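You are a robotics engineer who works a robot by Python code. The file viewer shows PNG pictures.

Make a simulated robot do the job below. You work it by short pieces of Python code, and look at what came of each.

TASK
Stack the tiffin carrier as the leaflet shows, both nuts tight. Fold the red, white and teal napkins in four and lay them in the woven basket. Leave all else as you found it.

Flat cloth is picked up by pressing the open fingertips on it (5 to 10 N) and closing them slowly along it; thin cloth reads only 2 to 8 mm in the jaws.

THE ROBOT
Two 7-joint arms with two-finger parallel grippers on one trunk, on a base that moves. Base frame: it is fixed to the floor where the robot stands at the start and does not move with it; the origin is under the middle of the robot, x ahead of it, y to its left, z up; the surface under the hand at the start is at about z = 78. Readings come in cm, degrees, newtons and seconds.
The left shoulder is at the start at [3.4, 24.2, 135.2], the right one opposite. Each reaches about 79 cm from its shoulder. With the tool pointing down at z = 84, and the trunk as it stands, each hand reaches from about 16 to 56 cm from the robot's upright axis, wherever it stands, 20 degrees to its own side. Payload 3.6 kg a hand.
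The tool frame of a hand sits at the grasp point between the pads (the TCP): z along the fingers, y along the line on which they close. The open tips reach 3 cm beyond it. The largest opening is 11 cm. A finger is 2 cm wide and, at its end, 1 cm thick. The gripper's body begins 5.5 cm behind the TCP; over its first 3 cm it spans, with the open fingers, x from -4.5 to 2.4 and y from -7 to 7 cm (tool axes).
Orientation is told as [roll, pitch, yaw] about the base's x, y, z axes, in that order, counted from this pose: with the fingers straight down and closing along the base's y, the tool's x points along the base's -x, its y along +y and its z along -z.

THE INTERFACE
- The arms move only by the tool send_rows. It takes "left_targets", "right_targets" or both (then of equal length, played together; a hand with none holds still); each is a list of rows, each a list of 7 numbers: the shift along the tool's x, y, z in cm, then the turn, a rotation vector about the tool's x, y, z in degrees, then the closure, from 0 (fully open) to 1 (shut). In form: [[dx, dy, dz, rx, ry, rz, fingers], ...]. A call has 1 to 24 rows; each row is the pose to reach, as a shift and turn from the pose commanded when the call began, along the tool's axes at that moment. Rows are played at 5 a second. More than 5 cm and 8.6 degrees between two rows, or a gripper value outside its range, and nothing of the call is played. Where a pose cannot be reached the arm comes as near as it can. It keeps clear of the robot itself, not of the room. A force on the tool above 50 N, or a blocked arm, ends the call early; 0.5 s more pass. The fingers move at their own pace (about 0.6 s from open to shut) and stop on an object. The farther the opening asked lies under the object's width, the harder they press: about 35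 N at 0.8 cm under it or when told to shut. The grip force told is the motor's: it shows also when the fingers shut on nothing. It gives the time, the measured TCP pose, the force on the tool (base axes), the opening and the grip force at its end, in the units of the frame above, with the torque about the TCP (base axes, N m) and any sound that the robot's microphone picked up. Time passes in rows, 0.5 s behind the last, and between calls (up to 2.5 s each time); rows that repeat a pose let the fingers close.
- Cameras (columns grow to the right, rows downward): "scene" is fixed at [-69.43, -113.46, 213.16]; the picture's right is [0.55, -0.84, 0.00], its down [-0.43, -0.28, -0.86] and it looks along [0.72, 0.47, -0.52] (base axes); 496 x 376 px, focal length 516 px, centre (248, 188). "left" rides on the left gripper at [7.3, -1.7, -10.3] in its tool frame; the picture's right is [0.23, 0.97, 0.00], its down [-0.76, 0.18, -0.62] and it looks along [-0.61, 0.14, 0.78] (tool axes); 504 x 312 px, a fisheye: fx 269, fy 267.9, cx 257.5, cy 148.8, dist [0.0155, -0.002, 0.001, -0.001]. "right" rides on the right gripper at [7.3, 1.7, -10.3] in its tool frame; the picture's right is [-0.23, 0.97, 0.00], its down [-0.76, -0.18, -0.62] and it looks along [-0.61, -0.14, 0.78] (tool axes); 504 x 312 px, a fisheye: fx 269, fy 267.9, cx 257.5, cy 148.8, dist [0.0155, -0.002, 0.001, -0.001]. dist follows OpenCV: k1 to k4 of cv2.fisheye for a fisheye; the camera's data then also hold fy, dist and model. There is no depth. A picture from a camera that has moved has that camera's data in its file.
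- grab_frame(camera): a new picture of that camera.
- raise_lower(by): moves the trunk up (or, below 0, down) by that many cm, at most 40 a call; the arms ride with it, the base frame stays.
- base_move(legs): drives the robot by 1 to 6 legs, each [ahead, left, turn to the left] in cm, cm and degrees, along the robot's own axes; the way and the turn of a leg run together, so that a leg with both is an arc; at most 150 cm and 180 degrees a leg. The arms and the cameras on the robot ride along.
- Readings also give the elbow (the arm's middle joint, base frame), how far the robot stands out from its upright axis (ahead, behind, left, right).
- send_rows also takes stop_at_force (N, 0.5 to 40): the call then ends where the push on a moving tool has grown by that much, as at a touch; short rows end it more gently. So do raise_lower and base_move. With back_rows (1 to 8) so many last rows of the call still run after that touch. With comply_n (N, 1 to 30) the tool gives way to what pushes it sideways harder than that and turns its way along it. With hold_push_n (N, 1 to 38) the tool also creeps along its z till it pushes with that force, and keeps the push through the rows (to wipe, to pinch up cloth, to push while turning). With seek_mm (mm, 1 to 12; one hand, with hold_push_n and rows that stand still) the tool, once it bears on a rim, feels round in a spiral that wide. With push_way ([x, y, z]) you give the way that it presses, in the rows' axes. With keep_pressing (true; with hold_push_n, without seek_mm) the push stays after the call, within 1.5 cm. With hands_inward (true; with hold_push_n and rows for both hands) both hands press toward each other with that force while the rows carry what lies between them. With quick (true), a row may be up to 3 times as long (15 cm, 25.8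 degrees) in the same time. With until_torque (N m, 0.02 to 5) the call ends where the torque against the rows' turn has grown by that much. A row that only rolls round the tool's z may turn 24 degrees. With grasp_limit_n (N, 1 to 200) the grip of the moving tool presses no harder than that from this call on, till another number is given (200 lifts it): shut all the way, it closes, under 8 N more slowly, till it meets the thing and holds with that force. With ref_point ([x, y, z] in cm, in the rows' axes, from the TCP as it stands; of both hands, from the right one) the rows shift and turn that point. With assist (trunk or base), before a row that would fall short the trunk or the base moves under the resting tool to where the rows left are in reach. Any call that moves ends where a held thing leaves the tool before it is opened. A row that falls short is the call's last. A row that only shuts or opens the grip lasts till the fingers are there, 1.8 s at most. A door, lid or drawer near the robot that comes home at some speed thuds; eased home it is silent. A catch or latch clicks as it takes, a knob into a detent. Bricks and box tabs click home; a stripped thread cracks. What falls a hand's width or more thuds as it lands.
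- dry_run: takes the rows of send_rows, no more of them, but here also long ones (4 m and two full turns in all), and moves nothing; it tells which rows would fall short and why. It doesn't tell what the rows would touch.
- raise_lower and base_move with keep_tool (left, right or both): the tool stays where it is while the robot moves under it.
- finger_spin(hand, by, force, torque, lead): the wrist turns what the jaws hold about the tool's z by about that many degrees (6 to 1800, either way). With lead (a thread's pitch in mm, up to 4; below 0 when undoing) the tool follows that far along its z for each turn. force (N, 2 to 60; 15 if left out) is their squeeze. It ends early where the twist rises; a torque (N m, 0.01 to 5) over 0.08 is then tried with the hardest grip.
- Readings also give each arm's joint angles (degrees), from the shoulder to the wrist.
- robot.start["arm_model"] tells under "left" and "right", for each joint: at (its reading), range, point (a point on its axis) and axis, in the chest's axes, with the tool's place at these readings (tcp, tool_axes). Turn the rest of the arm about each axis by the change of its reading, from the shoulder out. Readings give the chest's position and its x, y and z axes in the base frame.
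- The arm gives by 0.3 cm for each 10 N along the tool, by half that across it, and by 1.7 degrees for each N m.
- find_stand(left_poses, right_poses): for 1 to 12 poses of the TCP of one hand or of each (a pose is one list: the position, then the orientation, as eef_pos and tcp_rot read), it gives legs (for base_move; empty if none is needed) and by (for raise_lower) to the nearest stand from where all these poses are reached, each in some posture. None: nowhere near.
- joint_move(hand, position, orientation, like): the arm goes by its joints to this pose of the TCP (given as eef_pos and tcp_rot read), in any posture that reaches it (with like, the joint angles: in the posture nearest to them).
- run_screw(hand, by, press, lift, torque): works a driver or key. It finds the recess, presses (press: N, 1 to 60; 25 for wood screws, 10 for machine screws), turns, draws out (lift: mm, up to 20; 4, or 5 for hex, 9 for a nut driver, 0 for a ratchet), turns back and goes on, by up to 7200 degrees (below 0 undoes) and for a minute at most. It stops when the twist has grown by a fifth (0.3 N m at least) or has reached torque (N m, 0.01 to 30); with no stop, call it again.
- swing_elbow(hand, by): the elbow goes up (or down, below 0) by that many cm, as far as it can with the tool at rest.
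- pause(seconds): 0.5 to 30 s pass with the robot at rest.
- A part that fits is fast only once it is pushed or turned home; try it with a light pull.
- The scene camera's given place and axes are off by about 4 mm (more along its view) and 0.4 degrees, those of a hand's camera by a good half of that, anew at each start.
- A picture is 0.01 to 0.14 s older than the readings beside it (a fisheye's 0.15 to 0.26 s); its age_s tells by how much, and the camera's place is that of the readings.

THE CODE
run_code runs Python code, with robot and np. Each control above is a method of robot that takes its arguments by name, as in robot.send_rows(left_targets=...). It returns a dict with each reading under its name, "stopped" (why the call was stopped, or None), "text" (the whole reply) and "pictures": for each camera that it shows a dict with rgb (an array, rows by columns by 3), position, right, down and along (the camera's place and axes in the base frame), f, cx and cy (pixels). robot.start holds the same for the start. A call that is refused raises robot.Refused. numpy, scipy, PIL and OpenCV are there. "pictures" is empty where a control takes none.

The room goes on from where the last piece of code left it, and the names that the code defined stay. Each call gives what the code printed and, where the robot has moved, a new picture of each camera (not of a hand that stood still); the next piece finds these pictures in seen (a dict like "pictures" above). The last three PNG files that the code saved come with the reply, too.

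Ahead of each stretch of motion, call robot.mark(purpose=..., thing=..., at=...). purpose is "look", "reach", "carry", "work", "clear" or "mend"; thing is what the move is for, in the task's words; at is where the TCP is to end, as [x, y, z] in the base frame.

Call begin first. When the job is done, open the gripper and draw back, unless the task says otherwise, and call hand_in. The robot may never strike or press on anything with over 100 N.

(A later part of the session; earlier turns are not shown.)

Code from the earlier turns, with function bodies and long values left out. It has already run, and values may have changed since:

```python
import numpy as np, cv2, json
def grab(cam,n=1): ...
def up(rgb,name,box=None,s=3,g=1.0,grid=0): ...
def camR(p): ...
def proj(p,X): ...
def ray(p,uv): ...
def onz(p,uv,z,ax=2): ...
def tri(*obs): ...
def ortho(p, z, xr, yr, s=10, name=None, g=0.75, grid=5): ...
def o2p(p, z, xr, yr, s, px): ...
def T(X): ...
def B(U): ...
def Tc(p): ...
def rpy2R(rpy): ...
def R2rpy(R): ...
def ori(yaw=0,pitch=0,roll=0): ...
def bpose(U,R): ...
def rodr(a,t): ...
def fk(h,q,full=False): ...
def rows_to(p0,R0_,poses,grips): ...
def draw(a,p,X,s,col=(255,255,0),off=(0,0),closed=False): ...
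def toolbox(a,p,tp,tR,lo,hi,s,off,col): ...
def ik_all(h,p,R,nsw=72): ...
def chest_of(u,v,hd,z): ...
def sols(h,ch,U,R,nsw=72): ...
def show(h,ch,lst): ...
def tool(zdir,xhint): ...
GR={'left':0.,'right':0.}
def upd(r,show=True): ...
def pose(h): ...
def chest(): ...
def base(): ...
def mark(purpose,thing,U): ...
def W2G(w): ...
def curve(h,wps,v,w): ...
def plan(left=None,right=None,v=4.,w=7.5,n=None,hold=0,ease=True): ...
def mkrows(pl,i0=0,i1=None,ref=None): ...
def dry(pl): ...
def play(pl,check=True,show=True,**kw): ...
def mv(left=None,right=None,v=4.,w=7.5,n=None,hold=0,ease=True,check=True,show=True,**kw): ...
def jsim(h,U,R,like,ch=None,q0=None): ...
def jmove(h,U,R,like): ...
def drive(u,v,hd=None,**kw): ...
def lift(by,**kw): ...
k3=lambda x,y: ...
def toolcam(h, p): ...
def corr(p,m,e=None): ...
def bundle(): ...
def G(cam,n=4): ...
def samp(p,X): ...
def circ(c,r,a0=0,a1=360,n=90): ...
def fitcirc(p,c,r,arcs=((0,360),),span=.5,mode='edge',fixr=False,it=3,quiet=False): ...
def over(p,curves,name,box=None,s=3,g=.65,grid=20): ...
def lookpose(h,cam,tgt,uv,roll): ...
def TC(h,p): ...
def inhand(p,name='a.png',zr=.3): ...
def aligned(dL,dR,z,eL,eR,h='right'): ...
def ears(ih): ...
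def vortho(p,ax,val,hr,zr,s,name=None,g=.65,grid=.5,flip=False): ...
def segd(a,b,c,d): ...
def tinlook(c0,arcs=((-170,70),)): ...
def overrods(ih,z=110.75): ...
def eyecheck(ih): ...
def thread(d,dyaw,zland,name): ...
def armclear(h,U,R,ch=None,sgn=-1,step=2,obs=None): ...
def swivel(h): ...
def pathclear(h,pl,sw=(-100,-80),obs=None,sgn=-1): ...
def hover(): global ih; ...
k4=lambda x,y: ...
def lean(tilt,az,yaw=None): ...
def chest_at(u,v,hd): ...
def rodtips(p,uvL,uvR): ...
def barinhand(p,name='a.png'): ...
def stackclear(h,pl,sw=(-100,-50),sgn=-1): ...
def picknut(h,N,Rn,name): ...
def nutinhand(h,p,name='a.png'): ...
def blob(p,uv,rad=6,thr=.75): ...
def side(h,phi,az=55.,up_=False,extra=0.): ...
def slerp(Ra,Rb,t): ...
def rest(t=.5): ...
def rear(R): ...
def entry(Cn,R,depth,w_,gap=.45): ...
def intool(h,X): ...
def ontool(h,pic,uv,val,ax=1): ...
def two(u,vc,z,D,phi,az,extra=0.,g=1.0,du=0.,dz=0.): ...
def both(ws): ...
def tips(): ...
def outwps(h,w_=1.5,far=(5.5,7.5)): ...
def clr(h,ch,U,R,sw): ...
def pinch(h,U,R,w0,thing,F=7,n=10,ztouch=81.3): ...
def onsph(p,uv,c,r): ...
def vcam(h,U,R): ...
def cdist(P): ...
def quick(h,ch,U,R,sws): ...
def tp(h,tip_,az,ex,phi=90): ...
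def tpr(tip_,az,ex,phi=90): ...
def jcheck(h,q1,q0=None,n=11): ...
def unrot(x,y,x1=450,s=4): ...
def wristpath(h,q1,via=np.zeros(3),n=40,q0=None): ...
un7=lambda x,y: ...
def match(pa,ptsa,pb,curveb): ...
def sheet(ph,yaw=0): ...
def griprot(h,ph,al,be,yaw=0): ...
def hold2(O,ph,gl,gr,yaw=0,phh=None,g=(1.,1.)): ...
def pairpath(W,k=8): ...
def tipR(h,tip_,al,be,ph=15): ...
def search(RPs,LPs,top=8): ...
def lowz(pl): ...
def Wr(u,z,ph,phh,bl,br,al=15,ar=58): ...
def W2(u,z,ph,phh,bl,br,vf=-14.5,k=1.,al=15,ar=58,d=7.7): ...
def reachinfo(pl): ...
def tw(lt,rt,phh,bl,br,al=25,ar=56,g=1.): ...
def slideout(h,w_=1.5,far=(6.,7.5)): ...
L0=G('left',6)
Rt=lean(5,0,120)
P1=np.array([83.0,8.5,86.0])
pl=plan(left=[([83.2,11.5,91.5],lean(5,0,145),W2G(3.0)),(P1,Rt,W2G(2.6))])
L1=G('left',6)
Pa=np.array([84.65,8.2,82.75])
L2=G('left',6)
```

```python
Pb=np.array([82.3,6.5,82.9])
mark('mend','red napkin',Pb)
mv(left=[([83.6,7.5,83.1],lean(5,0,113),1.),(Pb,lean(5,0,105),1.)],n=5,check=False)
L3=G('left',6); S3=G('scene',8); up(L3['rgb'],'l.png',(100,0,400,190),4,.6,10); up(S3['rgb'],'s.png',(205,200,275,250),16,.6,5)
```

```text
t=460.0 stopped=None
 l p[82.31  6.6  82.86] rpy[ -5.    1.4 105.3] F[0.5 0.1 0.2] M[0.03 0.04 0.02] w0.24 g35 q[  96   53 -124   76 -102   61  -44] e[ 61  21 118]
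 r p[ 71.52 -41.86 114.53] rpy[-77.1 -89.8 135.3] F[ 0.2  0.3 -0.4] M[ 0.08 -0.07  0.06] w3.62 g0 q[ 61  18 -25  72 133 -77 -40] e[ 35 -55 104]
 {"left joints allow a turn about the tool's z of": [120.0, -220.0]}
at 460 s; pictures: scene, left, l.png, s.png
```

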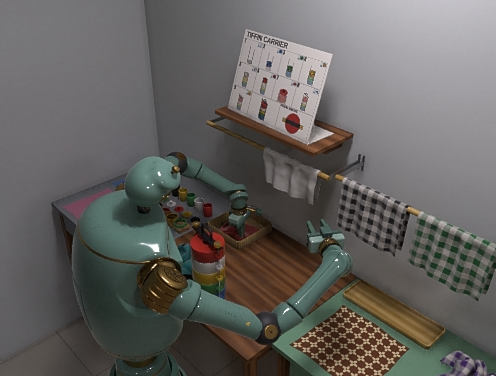

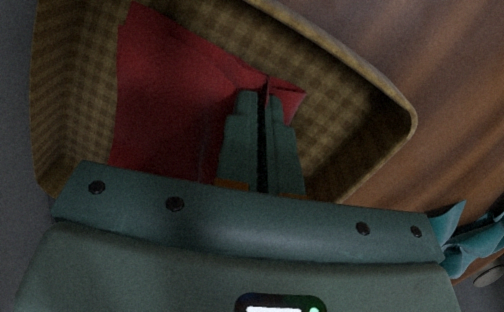

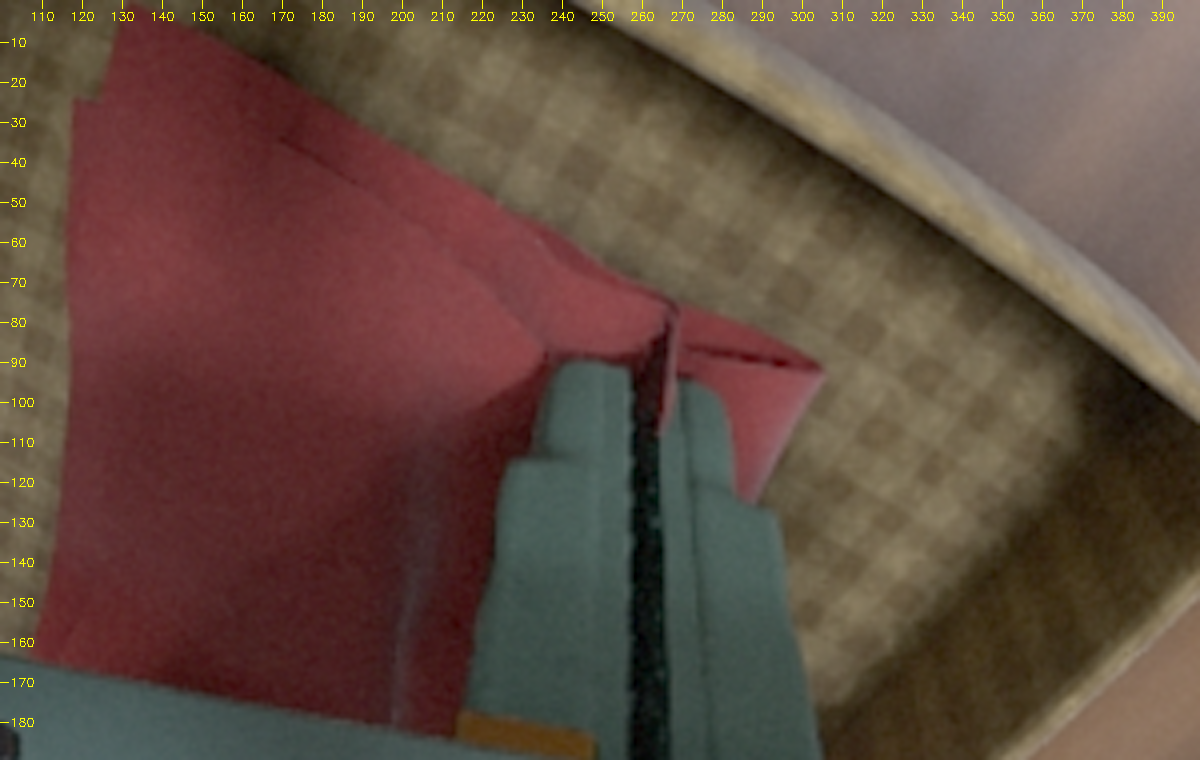

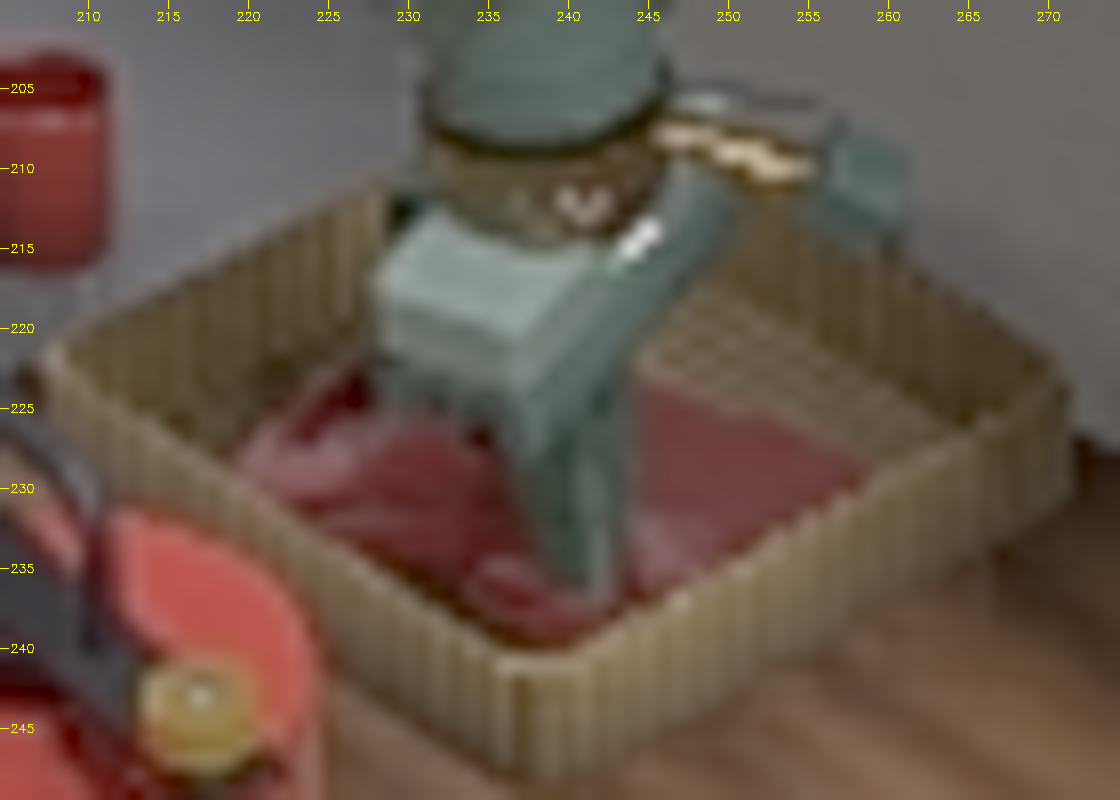

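```python
Pc=np.array([80.5,8.5,95.0])
mark('clear','red napkin',Pc)
R_=lean(5,0,105)
mv(left=[([82.15,6.55,83.0],R_,W2G(1.6)),([81.7,6.6,85.5],R_,W2G(2.0)),([81.2,7.3,90.],lean(8,0,118),W2G(3.)),(Pc,lean(14,-10,140),W2G(3.6))],v=3)
L4=G('left',6); S4=G('scene',8); up(L4['rgb'],'l.png',(130,0,400,170),4.5,.6,10); up(S4['rgb'],'s.png',(205,200,275,250),16,.6,5)
```

```text
t=462.0 stopped=None
 l p[80.62  8.53 95.03] rpy[ -6.8  12.  139.1] F[ 0.1 -0.3 -0.3] M[0.03 0.01 0.  ] w3.54 g0 q[ 114   69 -122   98 -117   73   -7] e[ 56  29 122]
 r p[ 71.52 -41.86 114.53] rpy[-78.8 -89.8 136.9] F[0.2 0.6 0. ] M[ 0.04 -0.04  0.02] w3.62 g0 q[ 61  18 -25  72 133 -77 -40] e[ 35 -55 104]
 {"left joints allow a turn about the tool's z of": [170.0, -180.0]}
at 462 s; pictures: scene, left, l.png, s.png
```

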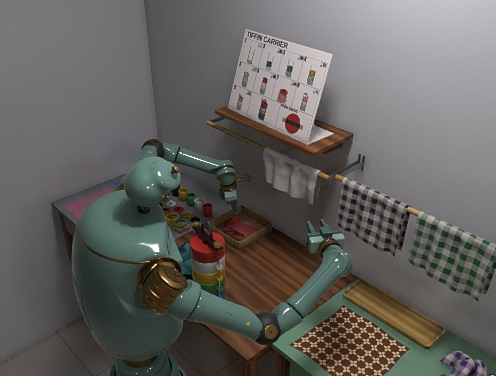

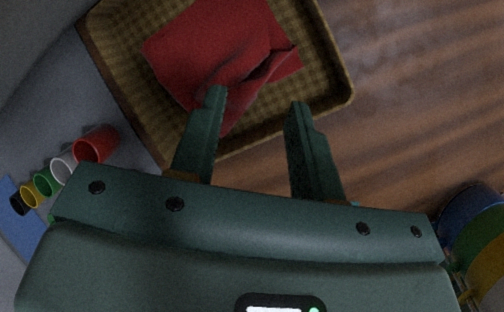

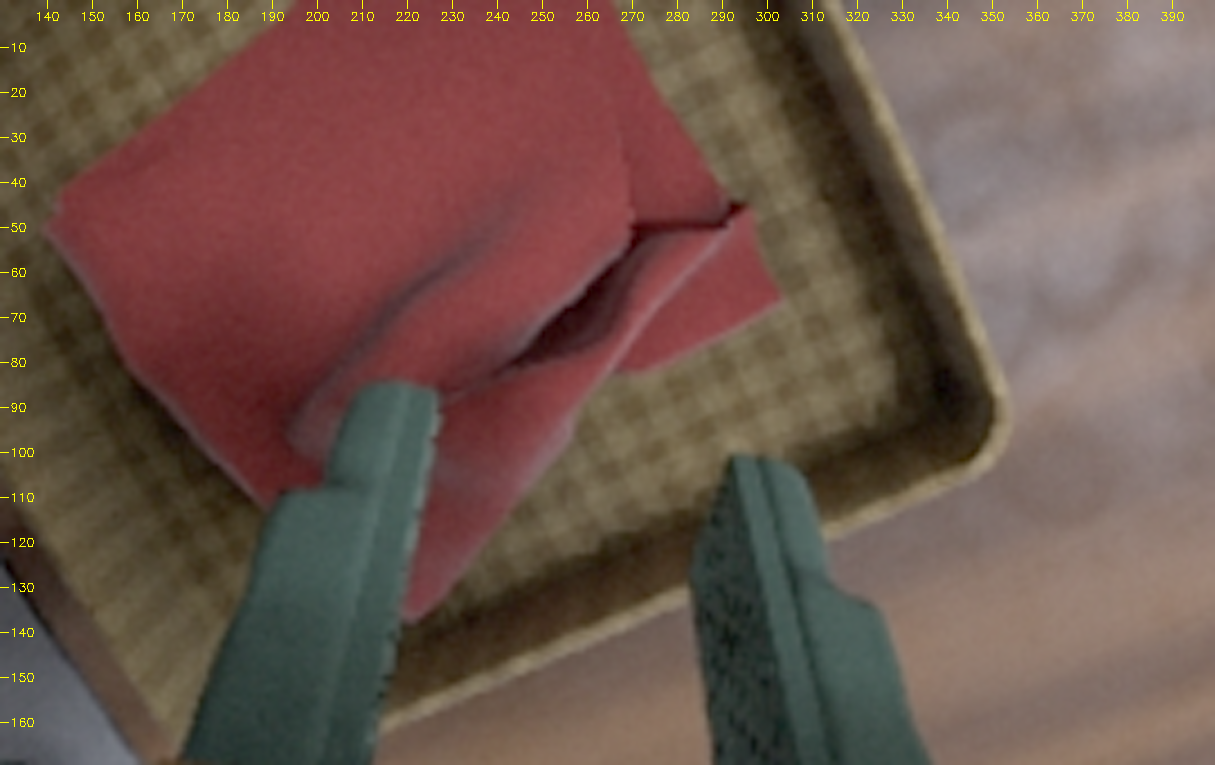

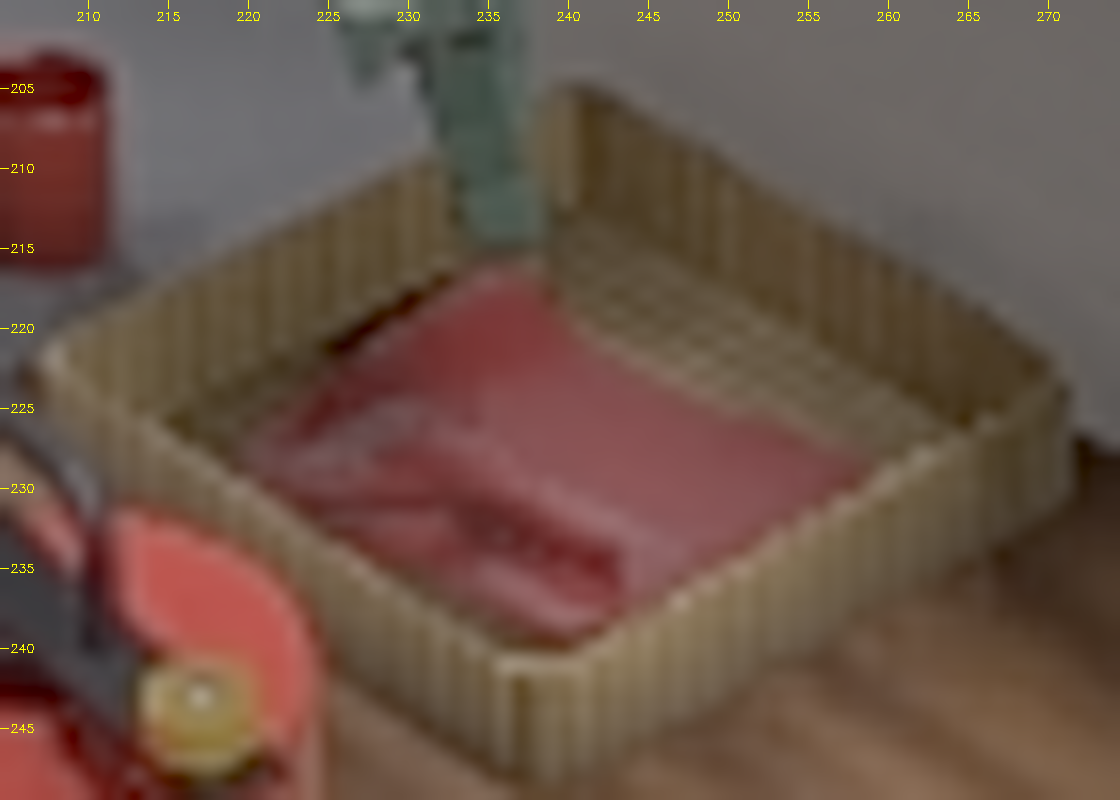

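```python
import linecache
ks=sorted([k for k in linecache.cache if str(k).startswith('code')],key=lambda k:int(k[4:]) if k[4:].isdigit() else -1)
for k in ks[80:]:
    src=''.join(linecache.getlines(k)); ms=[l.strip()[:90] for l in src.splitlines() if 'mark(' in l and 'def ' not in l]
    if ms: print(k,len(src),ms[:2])
for n,a,b in [('top end',(292,50),(242.5,238)),('spine far',(141,47),(236,216)),]:
    print(n,tri((L4,a),(S4,b)))
print(onz(L4,np.array([(303,66),(292,50),(220,137),(141,47)],float),79.2))
```

```text
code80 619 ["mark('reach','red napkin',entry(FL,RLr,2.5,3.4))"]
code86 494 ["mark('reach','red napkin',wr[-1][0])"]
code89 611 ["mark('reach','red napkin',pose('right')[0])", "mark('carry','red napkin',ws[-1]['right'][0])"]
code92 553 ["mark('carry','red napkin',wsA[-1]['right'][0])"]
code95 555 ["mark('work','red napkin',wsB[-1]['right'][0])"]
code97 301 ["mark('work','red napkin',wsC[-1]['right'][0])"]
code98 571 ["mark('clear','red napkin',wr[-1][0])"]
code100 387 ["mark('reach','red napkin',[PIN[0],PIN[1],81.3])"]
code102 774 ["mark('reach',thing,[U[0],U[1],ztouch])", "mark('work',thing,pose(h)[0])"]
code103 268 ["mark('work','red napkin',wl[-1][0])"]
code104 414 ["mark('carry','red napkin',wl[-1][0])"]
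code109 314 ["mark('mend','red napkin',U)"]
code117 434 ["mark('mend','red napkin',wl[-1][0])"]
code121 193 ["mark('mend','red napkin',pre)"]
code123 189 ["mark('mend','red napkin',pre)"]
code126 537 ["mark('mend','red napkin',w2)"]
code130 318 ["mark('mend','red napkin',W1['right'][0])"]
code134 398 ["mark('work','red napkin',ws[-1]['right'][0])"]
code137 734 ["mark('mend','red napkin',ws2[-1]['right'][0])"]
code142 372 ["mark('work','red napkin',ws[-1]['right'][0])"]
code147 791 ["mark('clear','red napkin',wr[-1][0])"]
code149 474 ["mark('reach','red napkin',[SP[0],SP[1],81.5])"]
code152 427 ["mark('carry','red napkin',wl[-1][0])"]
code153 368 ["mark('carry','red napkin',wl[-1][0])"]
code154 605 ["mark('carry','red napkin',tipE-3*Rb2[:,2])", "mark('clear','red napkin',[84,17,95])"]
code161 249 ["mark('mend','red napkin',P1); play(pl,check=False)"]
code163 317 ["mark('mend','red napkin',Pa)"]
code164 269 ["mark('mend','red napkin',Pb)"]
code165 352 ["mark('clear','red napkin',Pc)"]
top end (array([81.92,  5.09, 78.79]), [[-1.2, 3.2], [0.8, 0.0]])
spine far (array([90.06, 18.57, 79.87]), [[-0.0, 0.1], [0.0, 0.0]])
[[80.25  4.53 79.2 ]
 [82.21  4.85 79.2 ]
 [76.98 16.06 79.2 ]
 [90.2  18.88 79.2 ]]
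at 462 s; pictures: none, as the robot has not moved
```

```python
R4=G('right',12); S4=G('scene',12)
up(R4['rgb'],'r.png',(90,0,340,200),5,.6,10); up(S4['rgb'],'s.png',(255,140,355,240),11,.6,5)
```

```text
at 462 s; pictures: r.png, s.png
```

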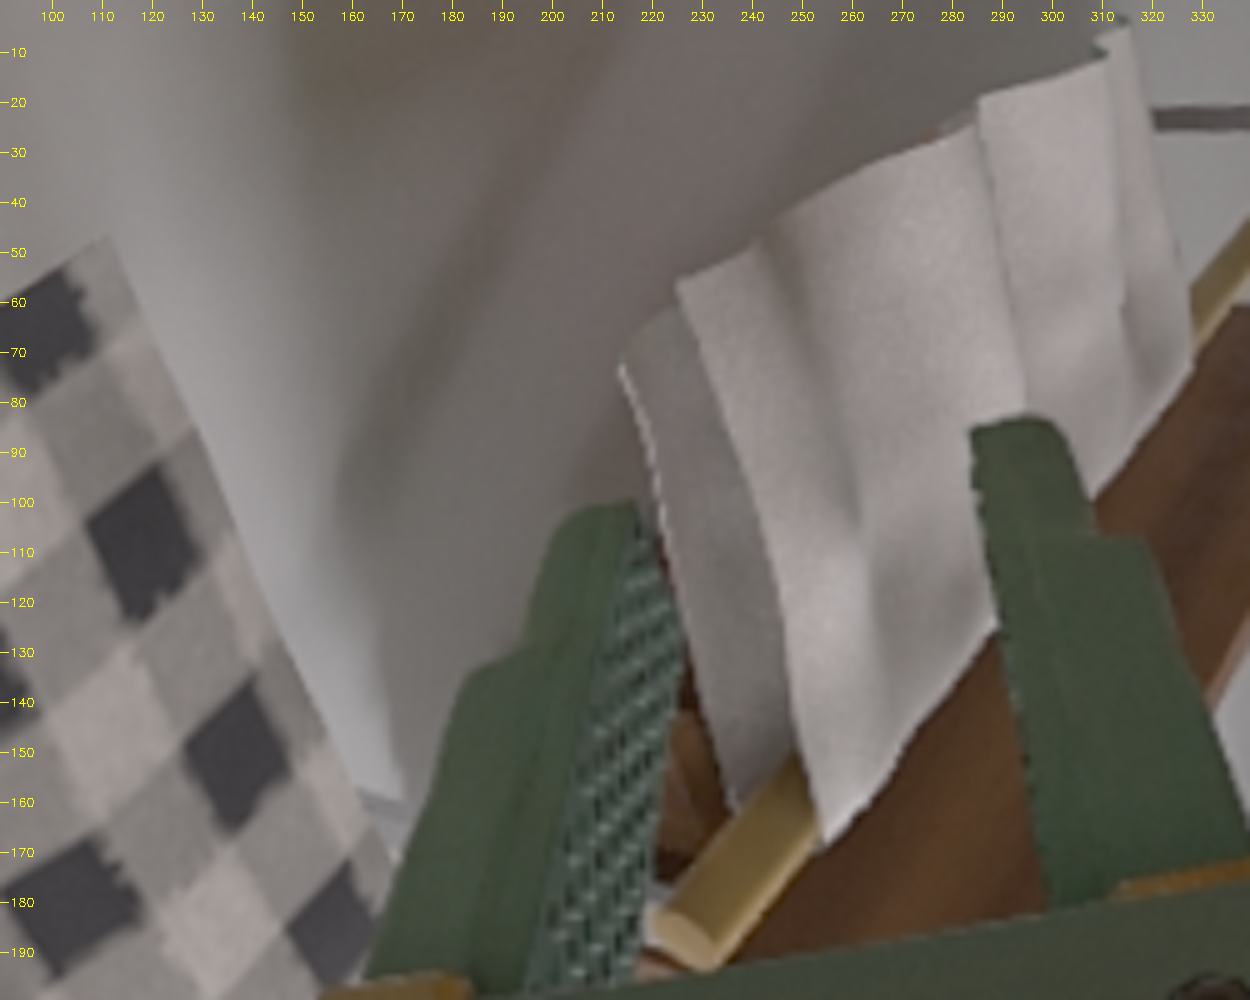

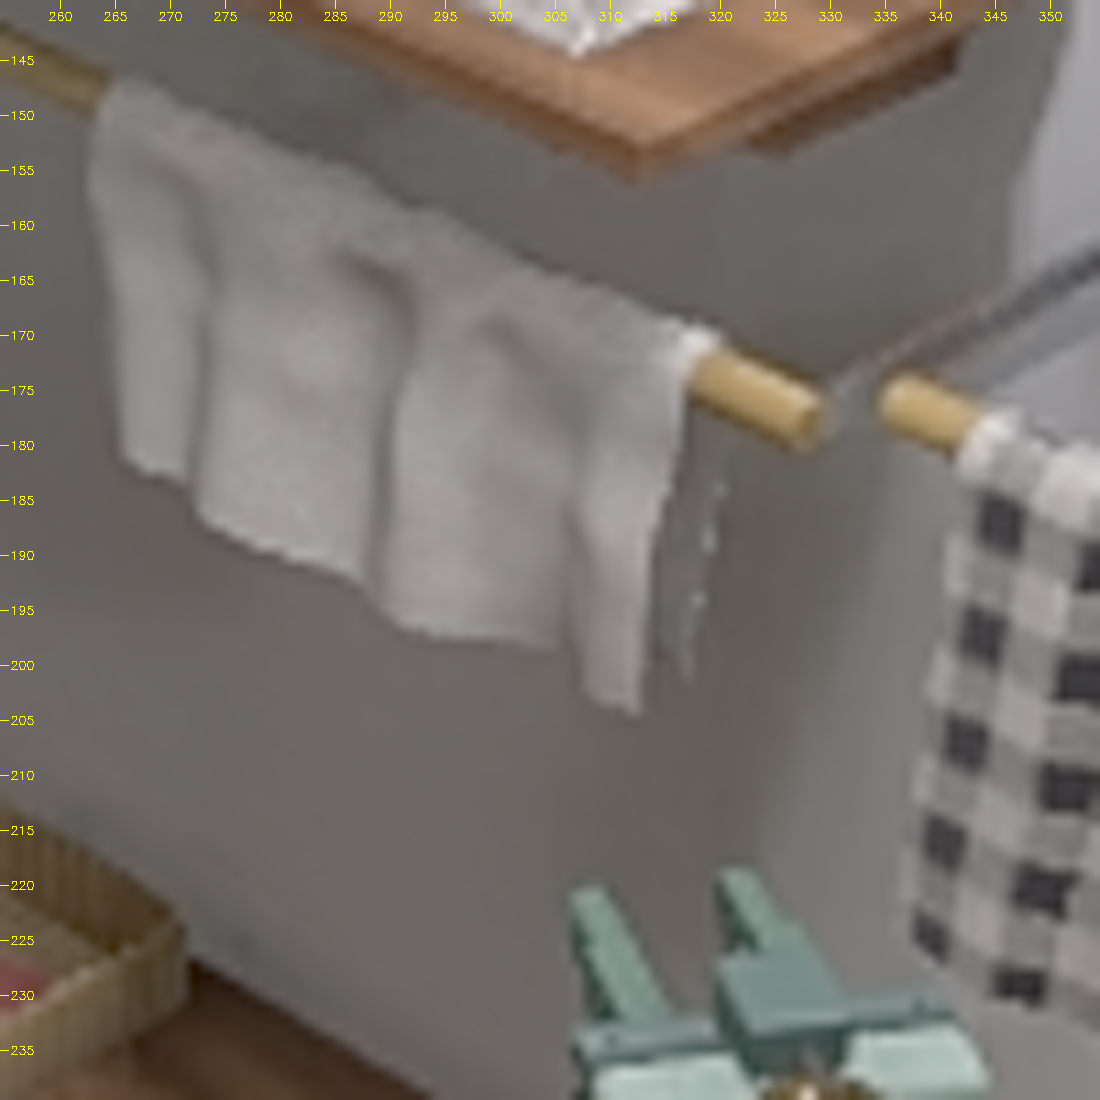

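```python
for n,a,b in [('FR',(225,56),(312.5,204.5)),('BR',(213.5,72),(317,201.5)),('FL',(315,3.5),(265.5,181.5)),('towel',(111,46),(337.5,225.5)),('rail end',(226,188),(328,178)),('top R',(254,169),(316.5,171)),('top L',(328,73),(262.5,152)),('wave',(285,19),(289,195.5)),('wave L',(311,11),(272.5,186))]:
    print(n,tri((R4,a),(S4,b)))
print('hem'); match(R4,[(233,52.5),(240,49),(246,44),(260,35),(275,28.5),(284,24),(295,16),(305,13)],S4,[(312.5,204.5),(308,202.5),(306,199),(298,197.5),(291,196.5),(287.5,192.5),(280,190),(273,186.5),(271,183.5),(265.5,181.5)])
print('towel edge',[onz(R4,p,80.7,0).round(1) for p in[(111,46),(140,110),(165,160)]])
```

```text
FR (array([ 80.47, -32.31, 114.23]), [[0.3, -0.1], [0.1, -0.0]])
BR (array([ 81.61, -33.24, 115.4 ]), [[-0.2, 0.1], [-0.0, 0.0]])
FL (array([ 80.2 ,  -9.71, 114.35]), [[1.5, -1.1], [0.7, -0.4]])
towel (array([ 82.58, -41.49, 109.09]), [[-8.0, 2.3], [-1.6, -0.6]])
rail end (array([ 81.37, -37.26, 126.68]), [[0.1, -0.1], [0.0, 0.0]])
top R (array([ 80.81, -32.8 , 127.79]), [[0.9, -0.4], [0.3, -0.0]])
top L (array([ 79.79,  -8.68, 126.72]), [[2.7, -1.7], [1.4, -0.7]])
wave (array([ 79.43, -22.1 , 113.83]), [[0.1, -0.0], [0.0, -0.0]])
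wave L (array([ 79.25, -14.19, 114.63]), [[1.2, -0.9], [0.5, -0.3]])
hem
[233.   52.5] [ 80.29 -31.39 114.29] 0.0 [310. 204.]
[240  49] [ 80.2  -30.39 114.35] 0.0 [308. 202.]
[246  44] [ 80.94 -28.36 114.59] 0.0 [305. 199.]
[260  35] [ 80.4  -26.33 114.34] 0.4 [300. 198.]
[275.   28.5] [ 79.55 -24.54 114.24] 0.0 [294. 197.]
[284  24] [ 79.15 -23.11 114.17] 0.0 [291. 196.]
[295  16] [ 79.65 -19.04 114.25] 0.0 [283. 191.]
[305  13] [ 79.16 -16.99 114.39] 0.1 [278. 189.]
towel edge [array([ 80.7, -41.8, 109. ]), array([ 80.7, -41.9, 113.8]), array([ 80.7, -42. , 118.3])]
at 462 s; pictures: none, as the robot has not moved
```

```python
FRw=np.array([80.47,-32.3,114.2]); FLw=np.array([80.5,-9.0,114.3])
RLw=side('left',0,52,True); RRw=side('right',0,50,False)
eL=entry(FLw,RLw,-4.0,3.4); eR=entry(FRw,RRw,-3.0,3.6,.3)
print(eL,eR)
chF=chest_at(15.7,-7.3,-13)
show('left',chF,[('now',)+pose('left'),('pre',eL,RLw),('in',entry(FLw,RLw,2.5,3.4),RLw),('bask',np.array([92,18,80])-3*lean(30,20,135)[:,2],lean(30,20,135)),('corner',[78,-14.5,81.4],lean(12,-35,135))])
show('right',chF,[('now',)+pose('right'),('pre',eR,RRw),('in',entry(FRw,RRw,2.5,3.4),RRw)])
```

```text
[ 75.21  -4.25 115.4 ] [ 75.46 -35.93 115.3 ]
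now       | n39 m 32 q[  63   37  -44   83   91 -116 -140] e[ 54  26 107] | n37 m 43 q[  99   45 -104   83 -119   79  -10] e[ 56  29 120]
pre       | n30 m 26 q[  54   54  -45  118   43  -24 -141] e[ 49  34 108] | n34 m 26 q[  39   36  -19  118 -138   43  -10] e[47 28 99]
in        | n31 m 38 q[  69   46  -60  106   31  -21 -129] e[ 53  30 110] | n32 m 30 q[ 109   48 -113  106  134   27  128] e[ 55  30 123]
bask      | n48 m 24 q[ 57   1  30  45  -8 -72 148] e[ 53  11 101] | n50 m 37 q[  84   32 -110   45 -123   51  -14] e[ 57  23 112]
corner    | n32 m 24 q[  76    6  -89   46   91  -74 -148] e[ 56   9 108] | n28 m 29 q[  76    6  -89   46 -130   74  -10] e[ 56   9 108]
now       | n43 m 38 q[  54   17    6   75  126 -101  -26] e[ 38 -47 101] | n45 m 69 q[ 82  52 -75  75 -25  58  75] e[ 33 -60 115]
pre       | n42 m 45 q[ 55  22 -15  81 116 -68 -33] e[ 38 -49 102] | n41 m 63 q[ 88  47 -83  81 -13  34  79] e[ 35 -58 116]
in        | n36 m 45 q[ 63  22 -29  73 119 -56 -40] e[ 40 -48 105] | n38 m 60 q[ 89  37 -84  73 -13  32  79] e[ 39 -55 116]
at 462 s; pictures: none, as the robot has not moved
```

```python
mark('reach','white napkin',eL)
drive(15.7,-7.3,-13,keep_tool='both')
pL,RL=pose('left')
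wl=[([77.5,4.5,104],slerp(RL,RLw,.5),W2G(3.4)),(eL,RLw,W2G(3.4))]
wr=[(eR,RRw,W2G(3.6))]
pl=plan(left=wl,right=wr,v=3.5,w=7.5); print(len(pl['left']),dry(pl)); print(swivel('left'),swivel('right'))
stackclear('left',pl,(20,110),0)
```

```text
code15:6: UserWarning: Gimbal lock detected. Setting third angle to zero since it is not possible to uniquely determine all angles.
  r=upd(robot.base_move(legs=[leg],**kw)); print(' base',base(),'chest',chest()[0]); return r
t=464.1 stopped=None
 l p[80.56  8.37 95.  ] rpy[ -6.8  11.8 139.3] F[ 0.5 -0.3 -0.3] M[0.04 0.06 0.  ] w3.54 g0 q[ 108   43 -118   83 -109   70   -6] e[ 56  28 123]
 r p[ 71.5  -42.04 114.52] rpy[ 58. -90.   0.] F[0.1 0.3 0.1] M[ 0.04 -0.03  0.05] w3.62 g0 q[ 56  32 -16  75 139 -80 -39] e[ 35 -53 104]
 base [ 15.98  -7.92 -12.9 ] chest [ 20.62  -8.76 120.12]
12 every row is in reach
110.00000000000003 -31.999999999999993
  arm/wrist/body: 16.1/23.5/22.2 17.1/22.8/21.6 17.9/22.1/21.1 18.3/21.5/20.3 18.6/21.0/19.5 18.7/20.5/18.7 18.6/20.0/17.9 18.2/19.2/17.1 17.6/18.3/16.2 16.6/17.2/15.4 15.5/16.0/14.9 14.9/15.5/14.7
at 464 s; pictures: scene, right
```

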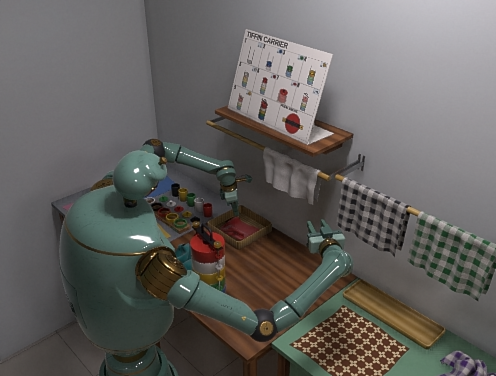

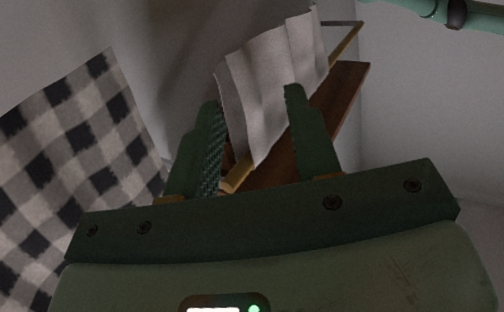

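```python
import warnings; warnings.filterwarnings('ignore')
r=play(pl,check=False)
R5=G('right',10); L5=G('left',10); S5=G('scene',6)
up(R5['rgb'],'r.png',(140,0,360,200),5,.6,10); up(L5['rgb'],'l.png',(140,0,360,200),5,.6,10); up(S5['rgb'],'s.png',(225,130,345,240),9,.6,10)
```

```text
t=467.0 stopped=None
 l p[ 75.26  -4.18 115.41] rpy[ 39.2  89.8 167.3] F[ 2.3 -1.5 -1.2] M[-0.15 -0.11 -0.13] w3.54 g0 q[  65   59  -58  118 -164   20   50] e[ 49  36 111]
 r p[ 75.5  -35.85 115.31] rpy[ 24.2 -89.8  25.7] F[0.4 0.2 0.3] M[ 0.01 -0.01  0.08] w3.62 g0 q[ 56  26 -21  81 119 -62 -34] e[ 37 -50 103]
 {"left joints allow a turn about the tool's z of": [220.0, -240.0], "right joints allow a turn about the tool's z of": [240.0, -140.0]}
at 467 s; pictures: scene, right, left, r.png, l.png, s.png
```

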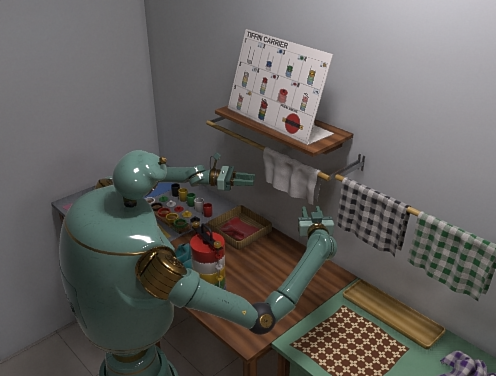

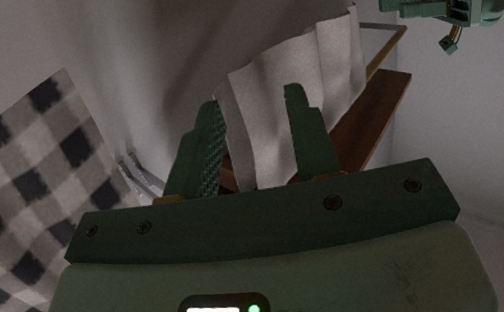

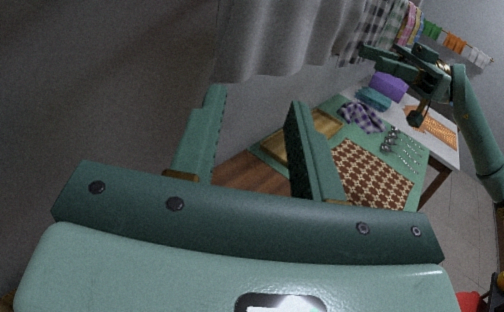

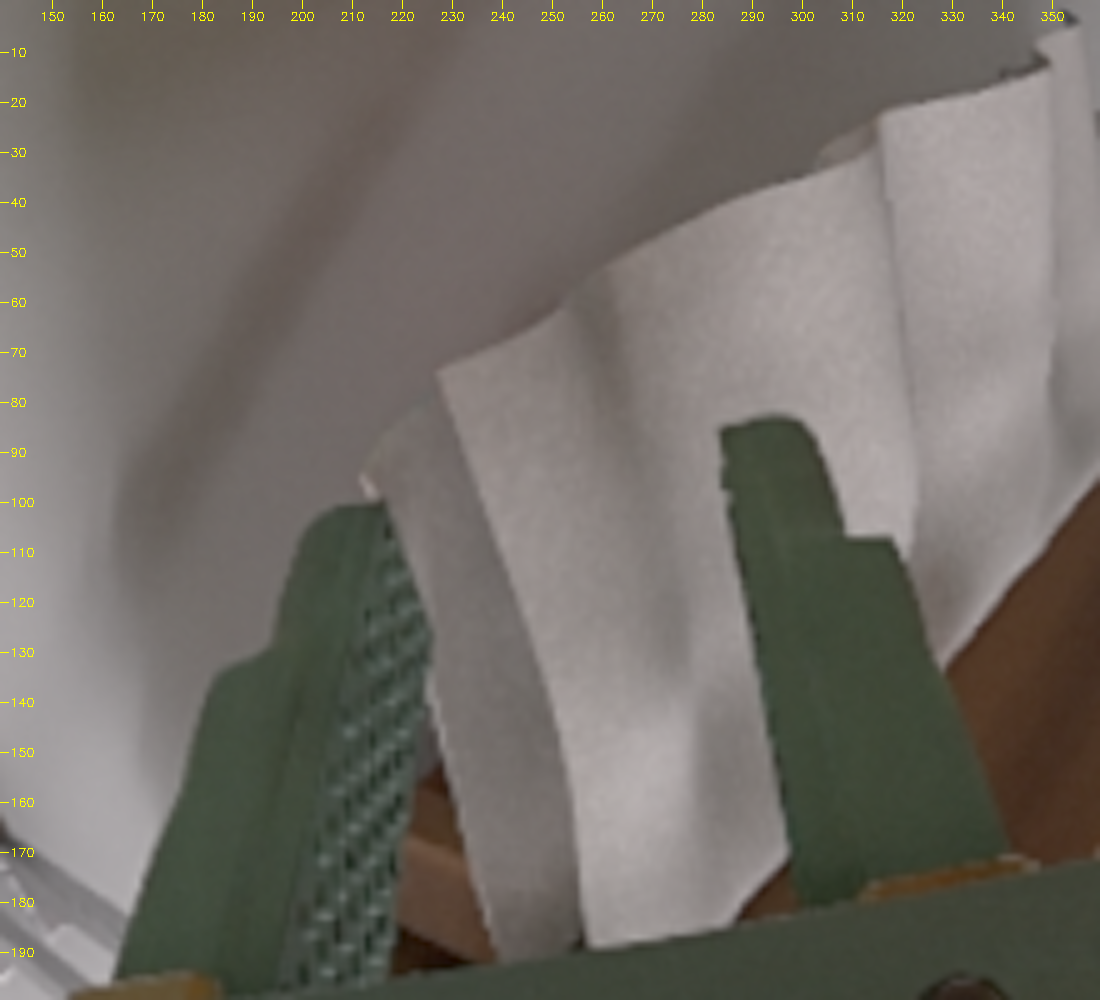

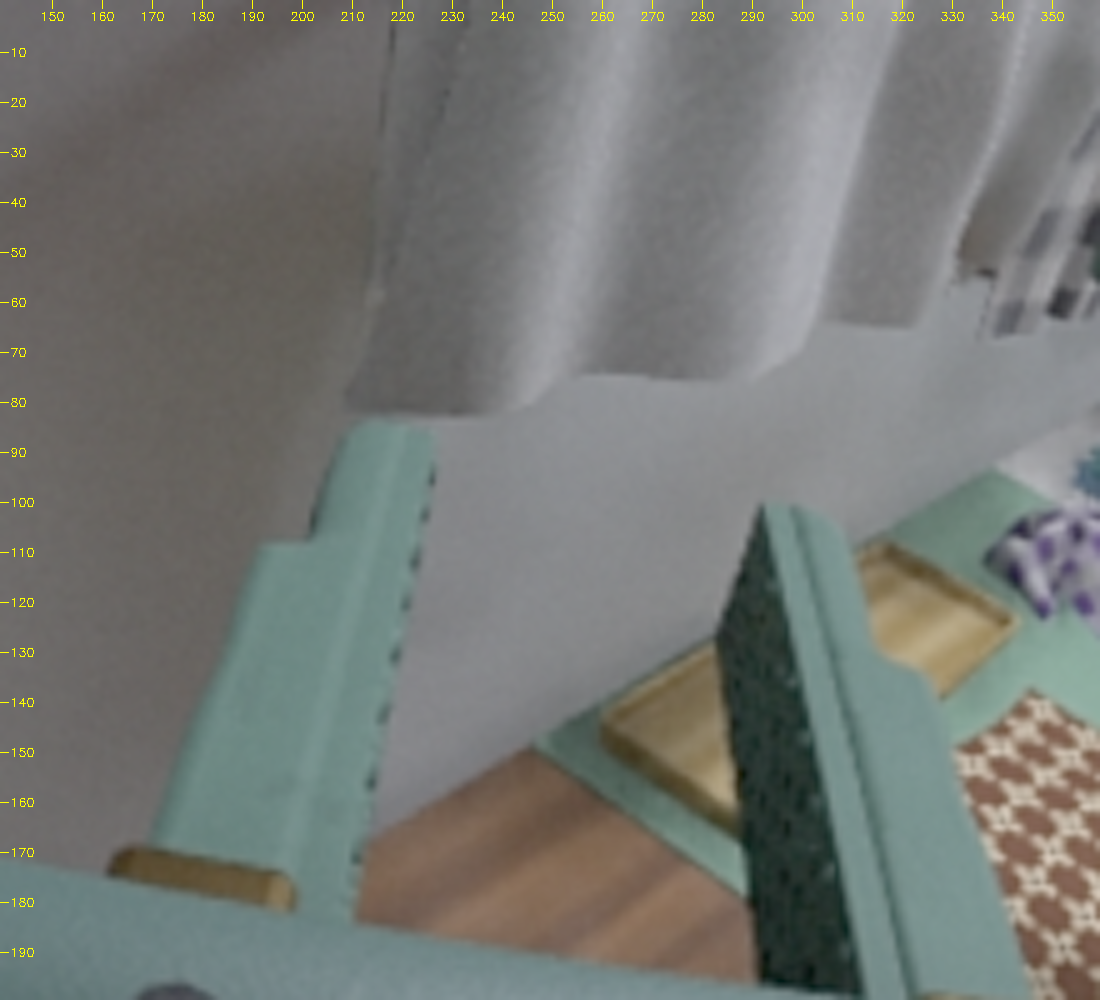

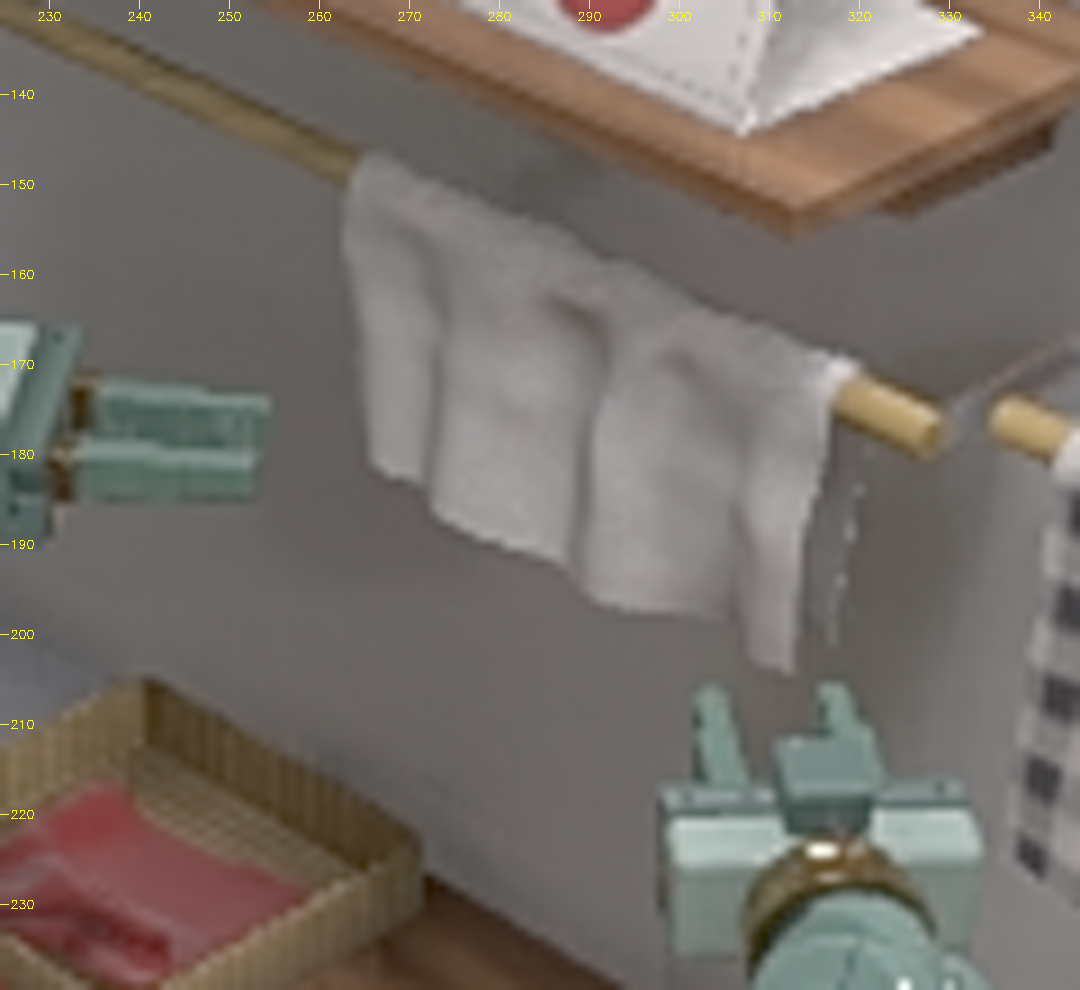

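```python
a=np.asarray(L5['rgb']).astype(float); a=(a-a[0:100,190:260].min())/(a[0:100,190:260].max()-a[0:100,190:260].min())*255
up(np.clip(a,0,255),'l.png',(185,0,275,100),11,.8,5)
for n,h,obs in [('FR','right',[(R5,(227,74)),(S5,(312.5,204.5))]),('FR2','right',[(R5,(227,74)),(R4,(225,56))]),('BR','right',[(R5,(211.5,95)),(S5,(317,201.5))]),('FL','left',[(L5,(208,81)),(S5,(265.5,181.5))]),('FL2','left',[(L5,(208,81)),(R5,(354,3))]),('FL3','left',[(L5,(208,81)),(R4,(315,3.5))])]:
    X,e=tri(*obs); print(n,X,e,intool(h,X))
for u_ in(81.5,82,82.5,83): X=onz(L5,(214.5,58),u_,0); print('BL',X.round(1),intool('left',X))
```

```text
FR [ 80.51 -32.21 114.16] [[-0.3, 0.1], [-0.1, -0.0]] [ 1.13 -1.49  6.01]
FR2 [ 81.04 -31.76 114.44] [[0.3, 0.3], [-0.2, -0.2]] [ 0.85 -1.6   6.7 ]
BR [ 81.65 -33.18 115.36] [[-0.7, 0.2], [-0.1, -0.0]] [-0.07 -2.98  6.  ]
FL [ 81.94  -8.15 113.72] [[4.0, 11.2], [0.9, -2.1]] [-1.66 -2.81  7.25]
FL2 [ 81.74  -7.34 114.89] [[-0.1, 0.4], [-0.1, 0.2]] [-0.5  -3.15  6.49]
FL3 [ 81.53  -7.12 115.02] [[-0.1, 0.6], [-0.1, 0.2]] [-0.37 -3.12  6.18]
BL [ 81.5  -7.3 116.7] [ 1.32 -2.96  6.33]
BL [ 82.   -7.9 116.4] [ 1.04 -3.02  7.07]
BL [ 82.5  -8.4 116.2] [ 0.77 -3.08  7.8 ]
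BL [ 83.   -9.  115.9] [ 0.5  -3.14  8.54]
at 467 s; pictures: l.png
```

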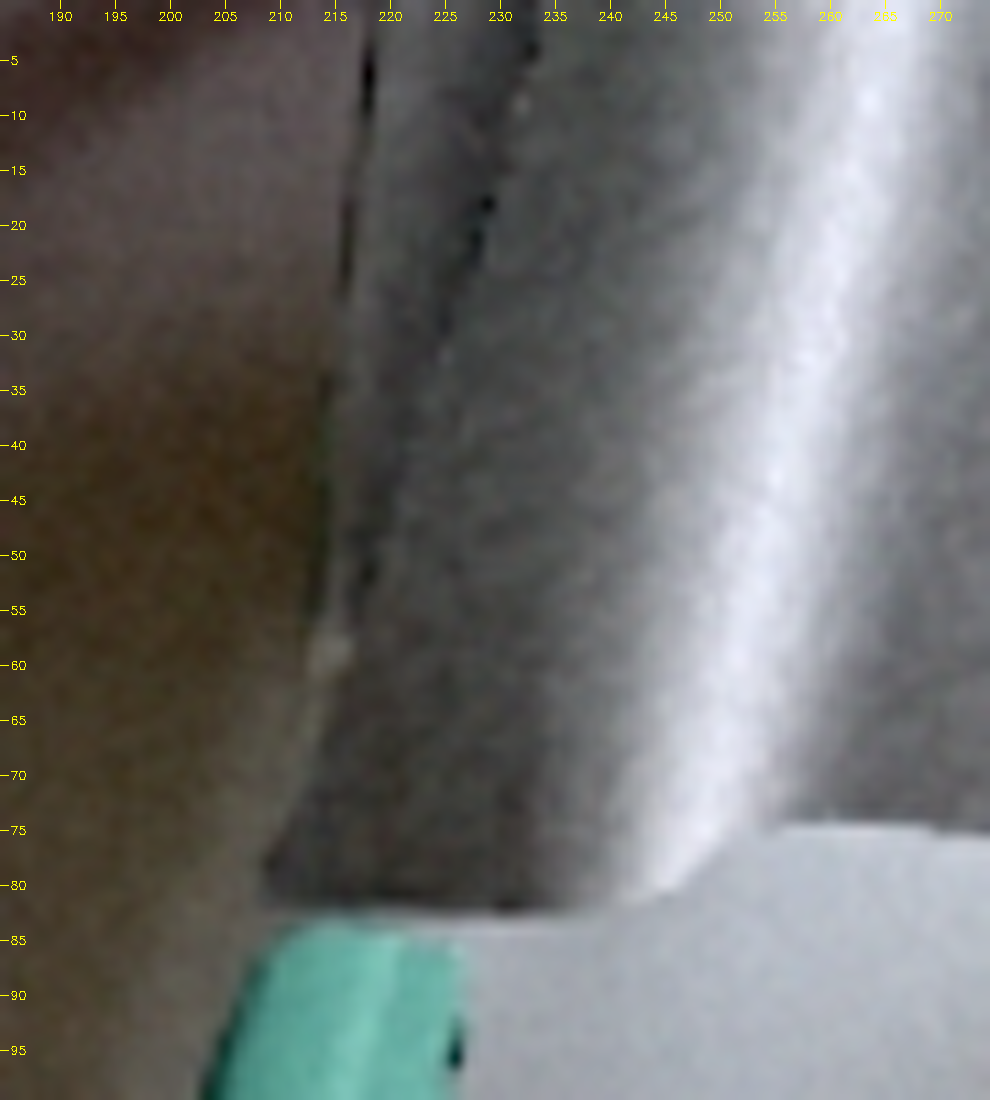

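```python
up(R5['rgb'],'r.png',(325,0,385,60),16,.6,5)
print('by scene'); match(L5,[(225,82),(235,82.5),(244,80),(252,75),(262,74),(280,75.5)],S5,[(280,190),(273,186.5),(271,183.5),(268,182.5),(265.5,181.5),(265,180)])
for z in(114.2,114.6,115): print(z,[onz(L5,p,z).round(1)[:2].tolist() for p in[(208,81),(216,81.5),(225,82),(235,82.5),(244,80),(252,75)]])
print('front edge',[onz(L5,p,v_,1).round(1).tolist() for p,v_ in[((215,66),-7.4),((222,40),-7.5),((232,5),-7.6)]])
print('back edge',[[onz(L5,p,u_,0).round(1).tolist() for u_ in(82,82.6,83.2)] for p in[(214,58),(218,5)]])
up(L5['rgb'],'l.png',(160,0,300,110),8,.5,10)
```

```text
by scene
[225  82] [ 81.    -8.56 114.45] 8.9 [265. 180.]
[235.   82.5] [ 80.51  -8.96 114.68] 6.1 [265. 180.]
[244  80] [ 80.1   -9.35 114.99] 5.7 [265. 180.]
[252  75] [ 79.75  -9.73 115.38] 7.5 [265. 180.]
[262  74] [ 79.29 -10.14 115.66] 5.9 [265. 180.]
[280.   75.5] [ 78.43 -10.84 116.06] 0.8 [265. 180.]
114.2 [[82.8, -8.4], [82.4, -8.9], [82.0, -9.5], [81.6, -10.2], [81.6, -11.2], [81.9, -12.6]]
114.6 [[82.2, -7.8], [81.9, -8.3], [81.5, -8.8], [81.1, -9.5], [81.0, -10.5], [81.4, -11.8]]
115 [[81.6, -7.2], [81.3, -7.7], [80.9, -8.2], [80.6, -8.8], [80.5, -9.7], [80.8, -11.0]]
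front edge [[81.4, -7.4, 116.2], [81.3, -7.5, 118.0], [81.2, -7.6, 120.3]]
back edge [[[82.0, -7.8, 116.4], [82.6, -8.5, 116.1], [83.2, -9.1, 115.8]], [[82.0, -7.3, 120.1], [82.6, -7.9, 120.0], [83.2, -8.6, 119.8]]]
at 467 s; pictures: r.png, l.png
```

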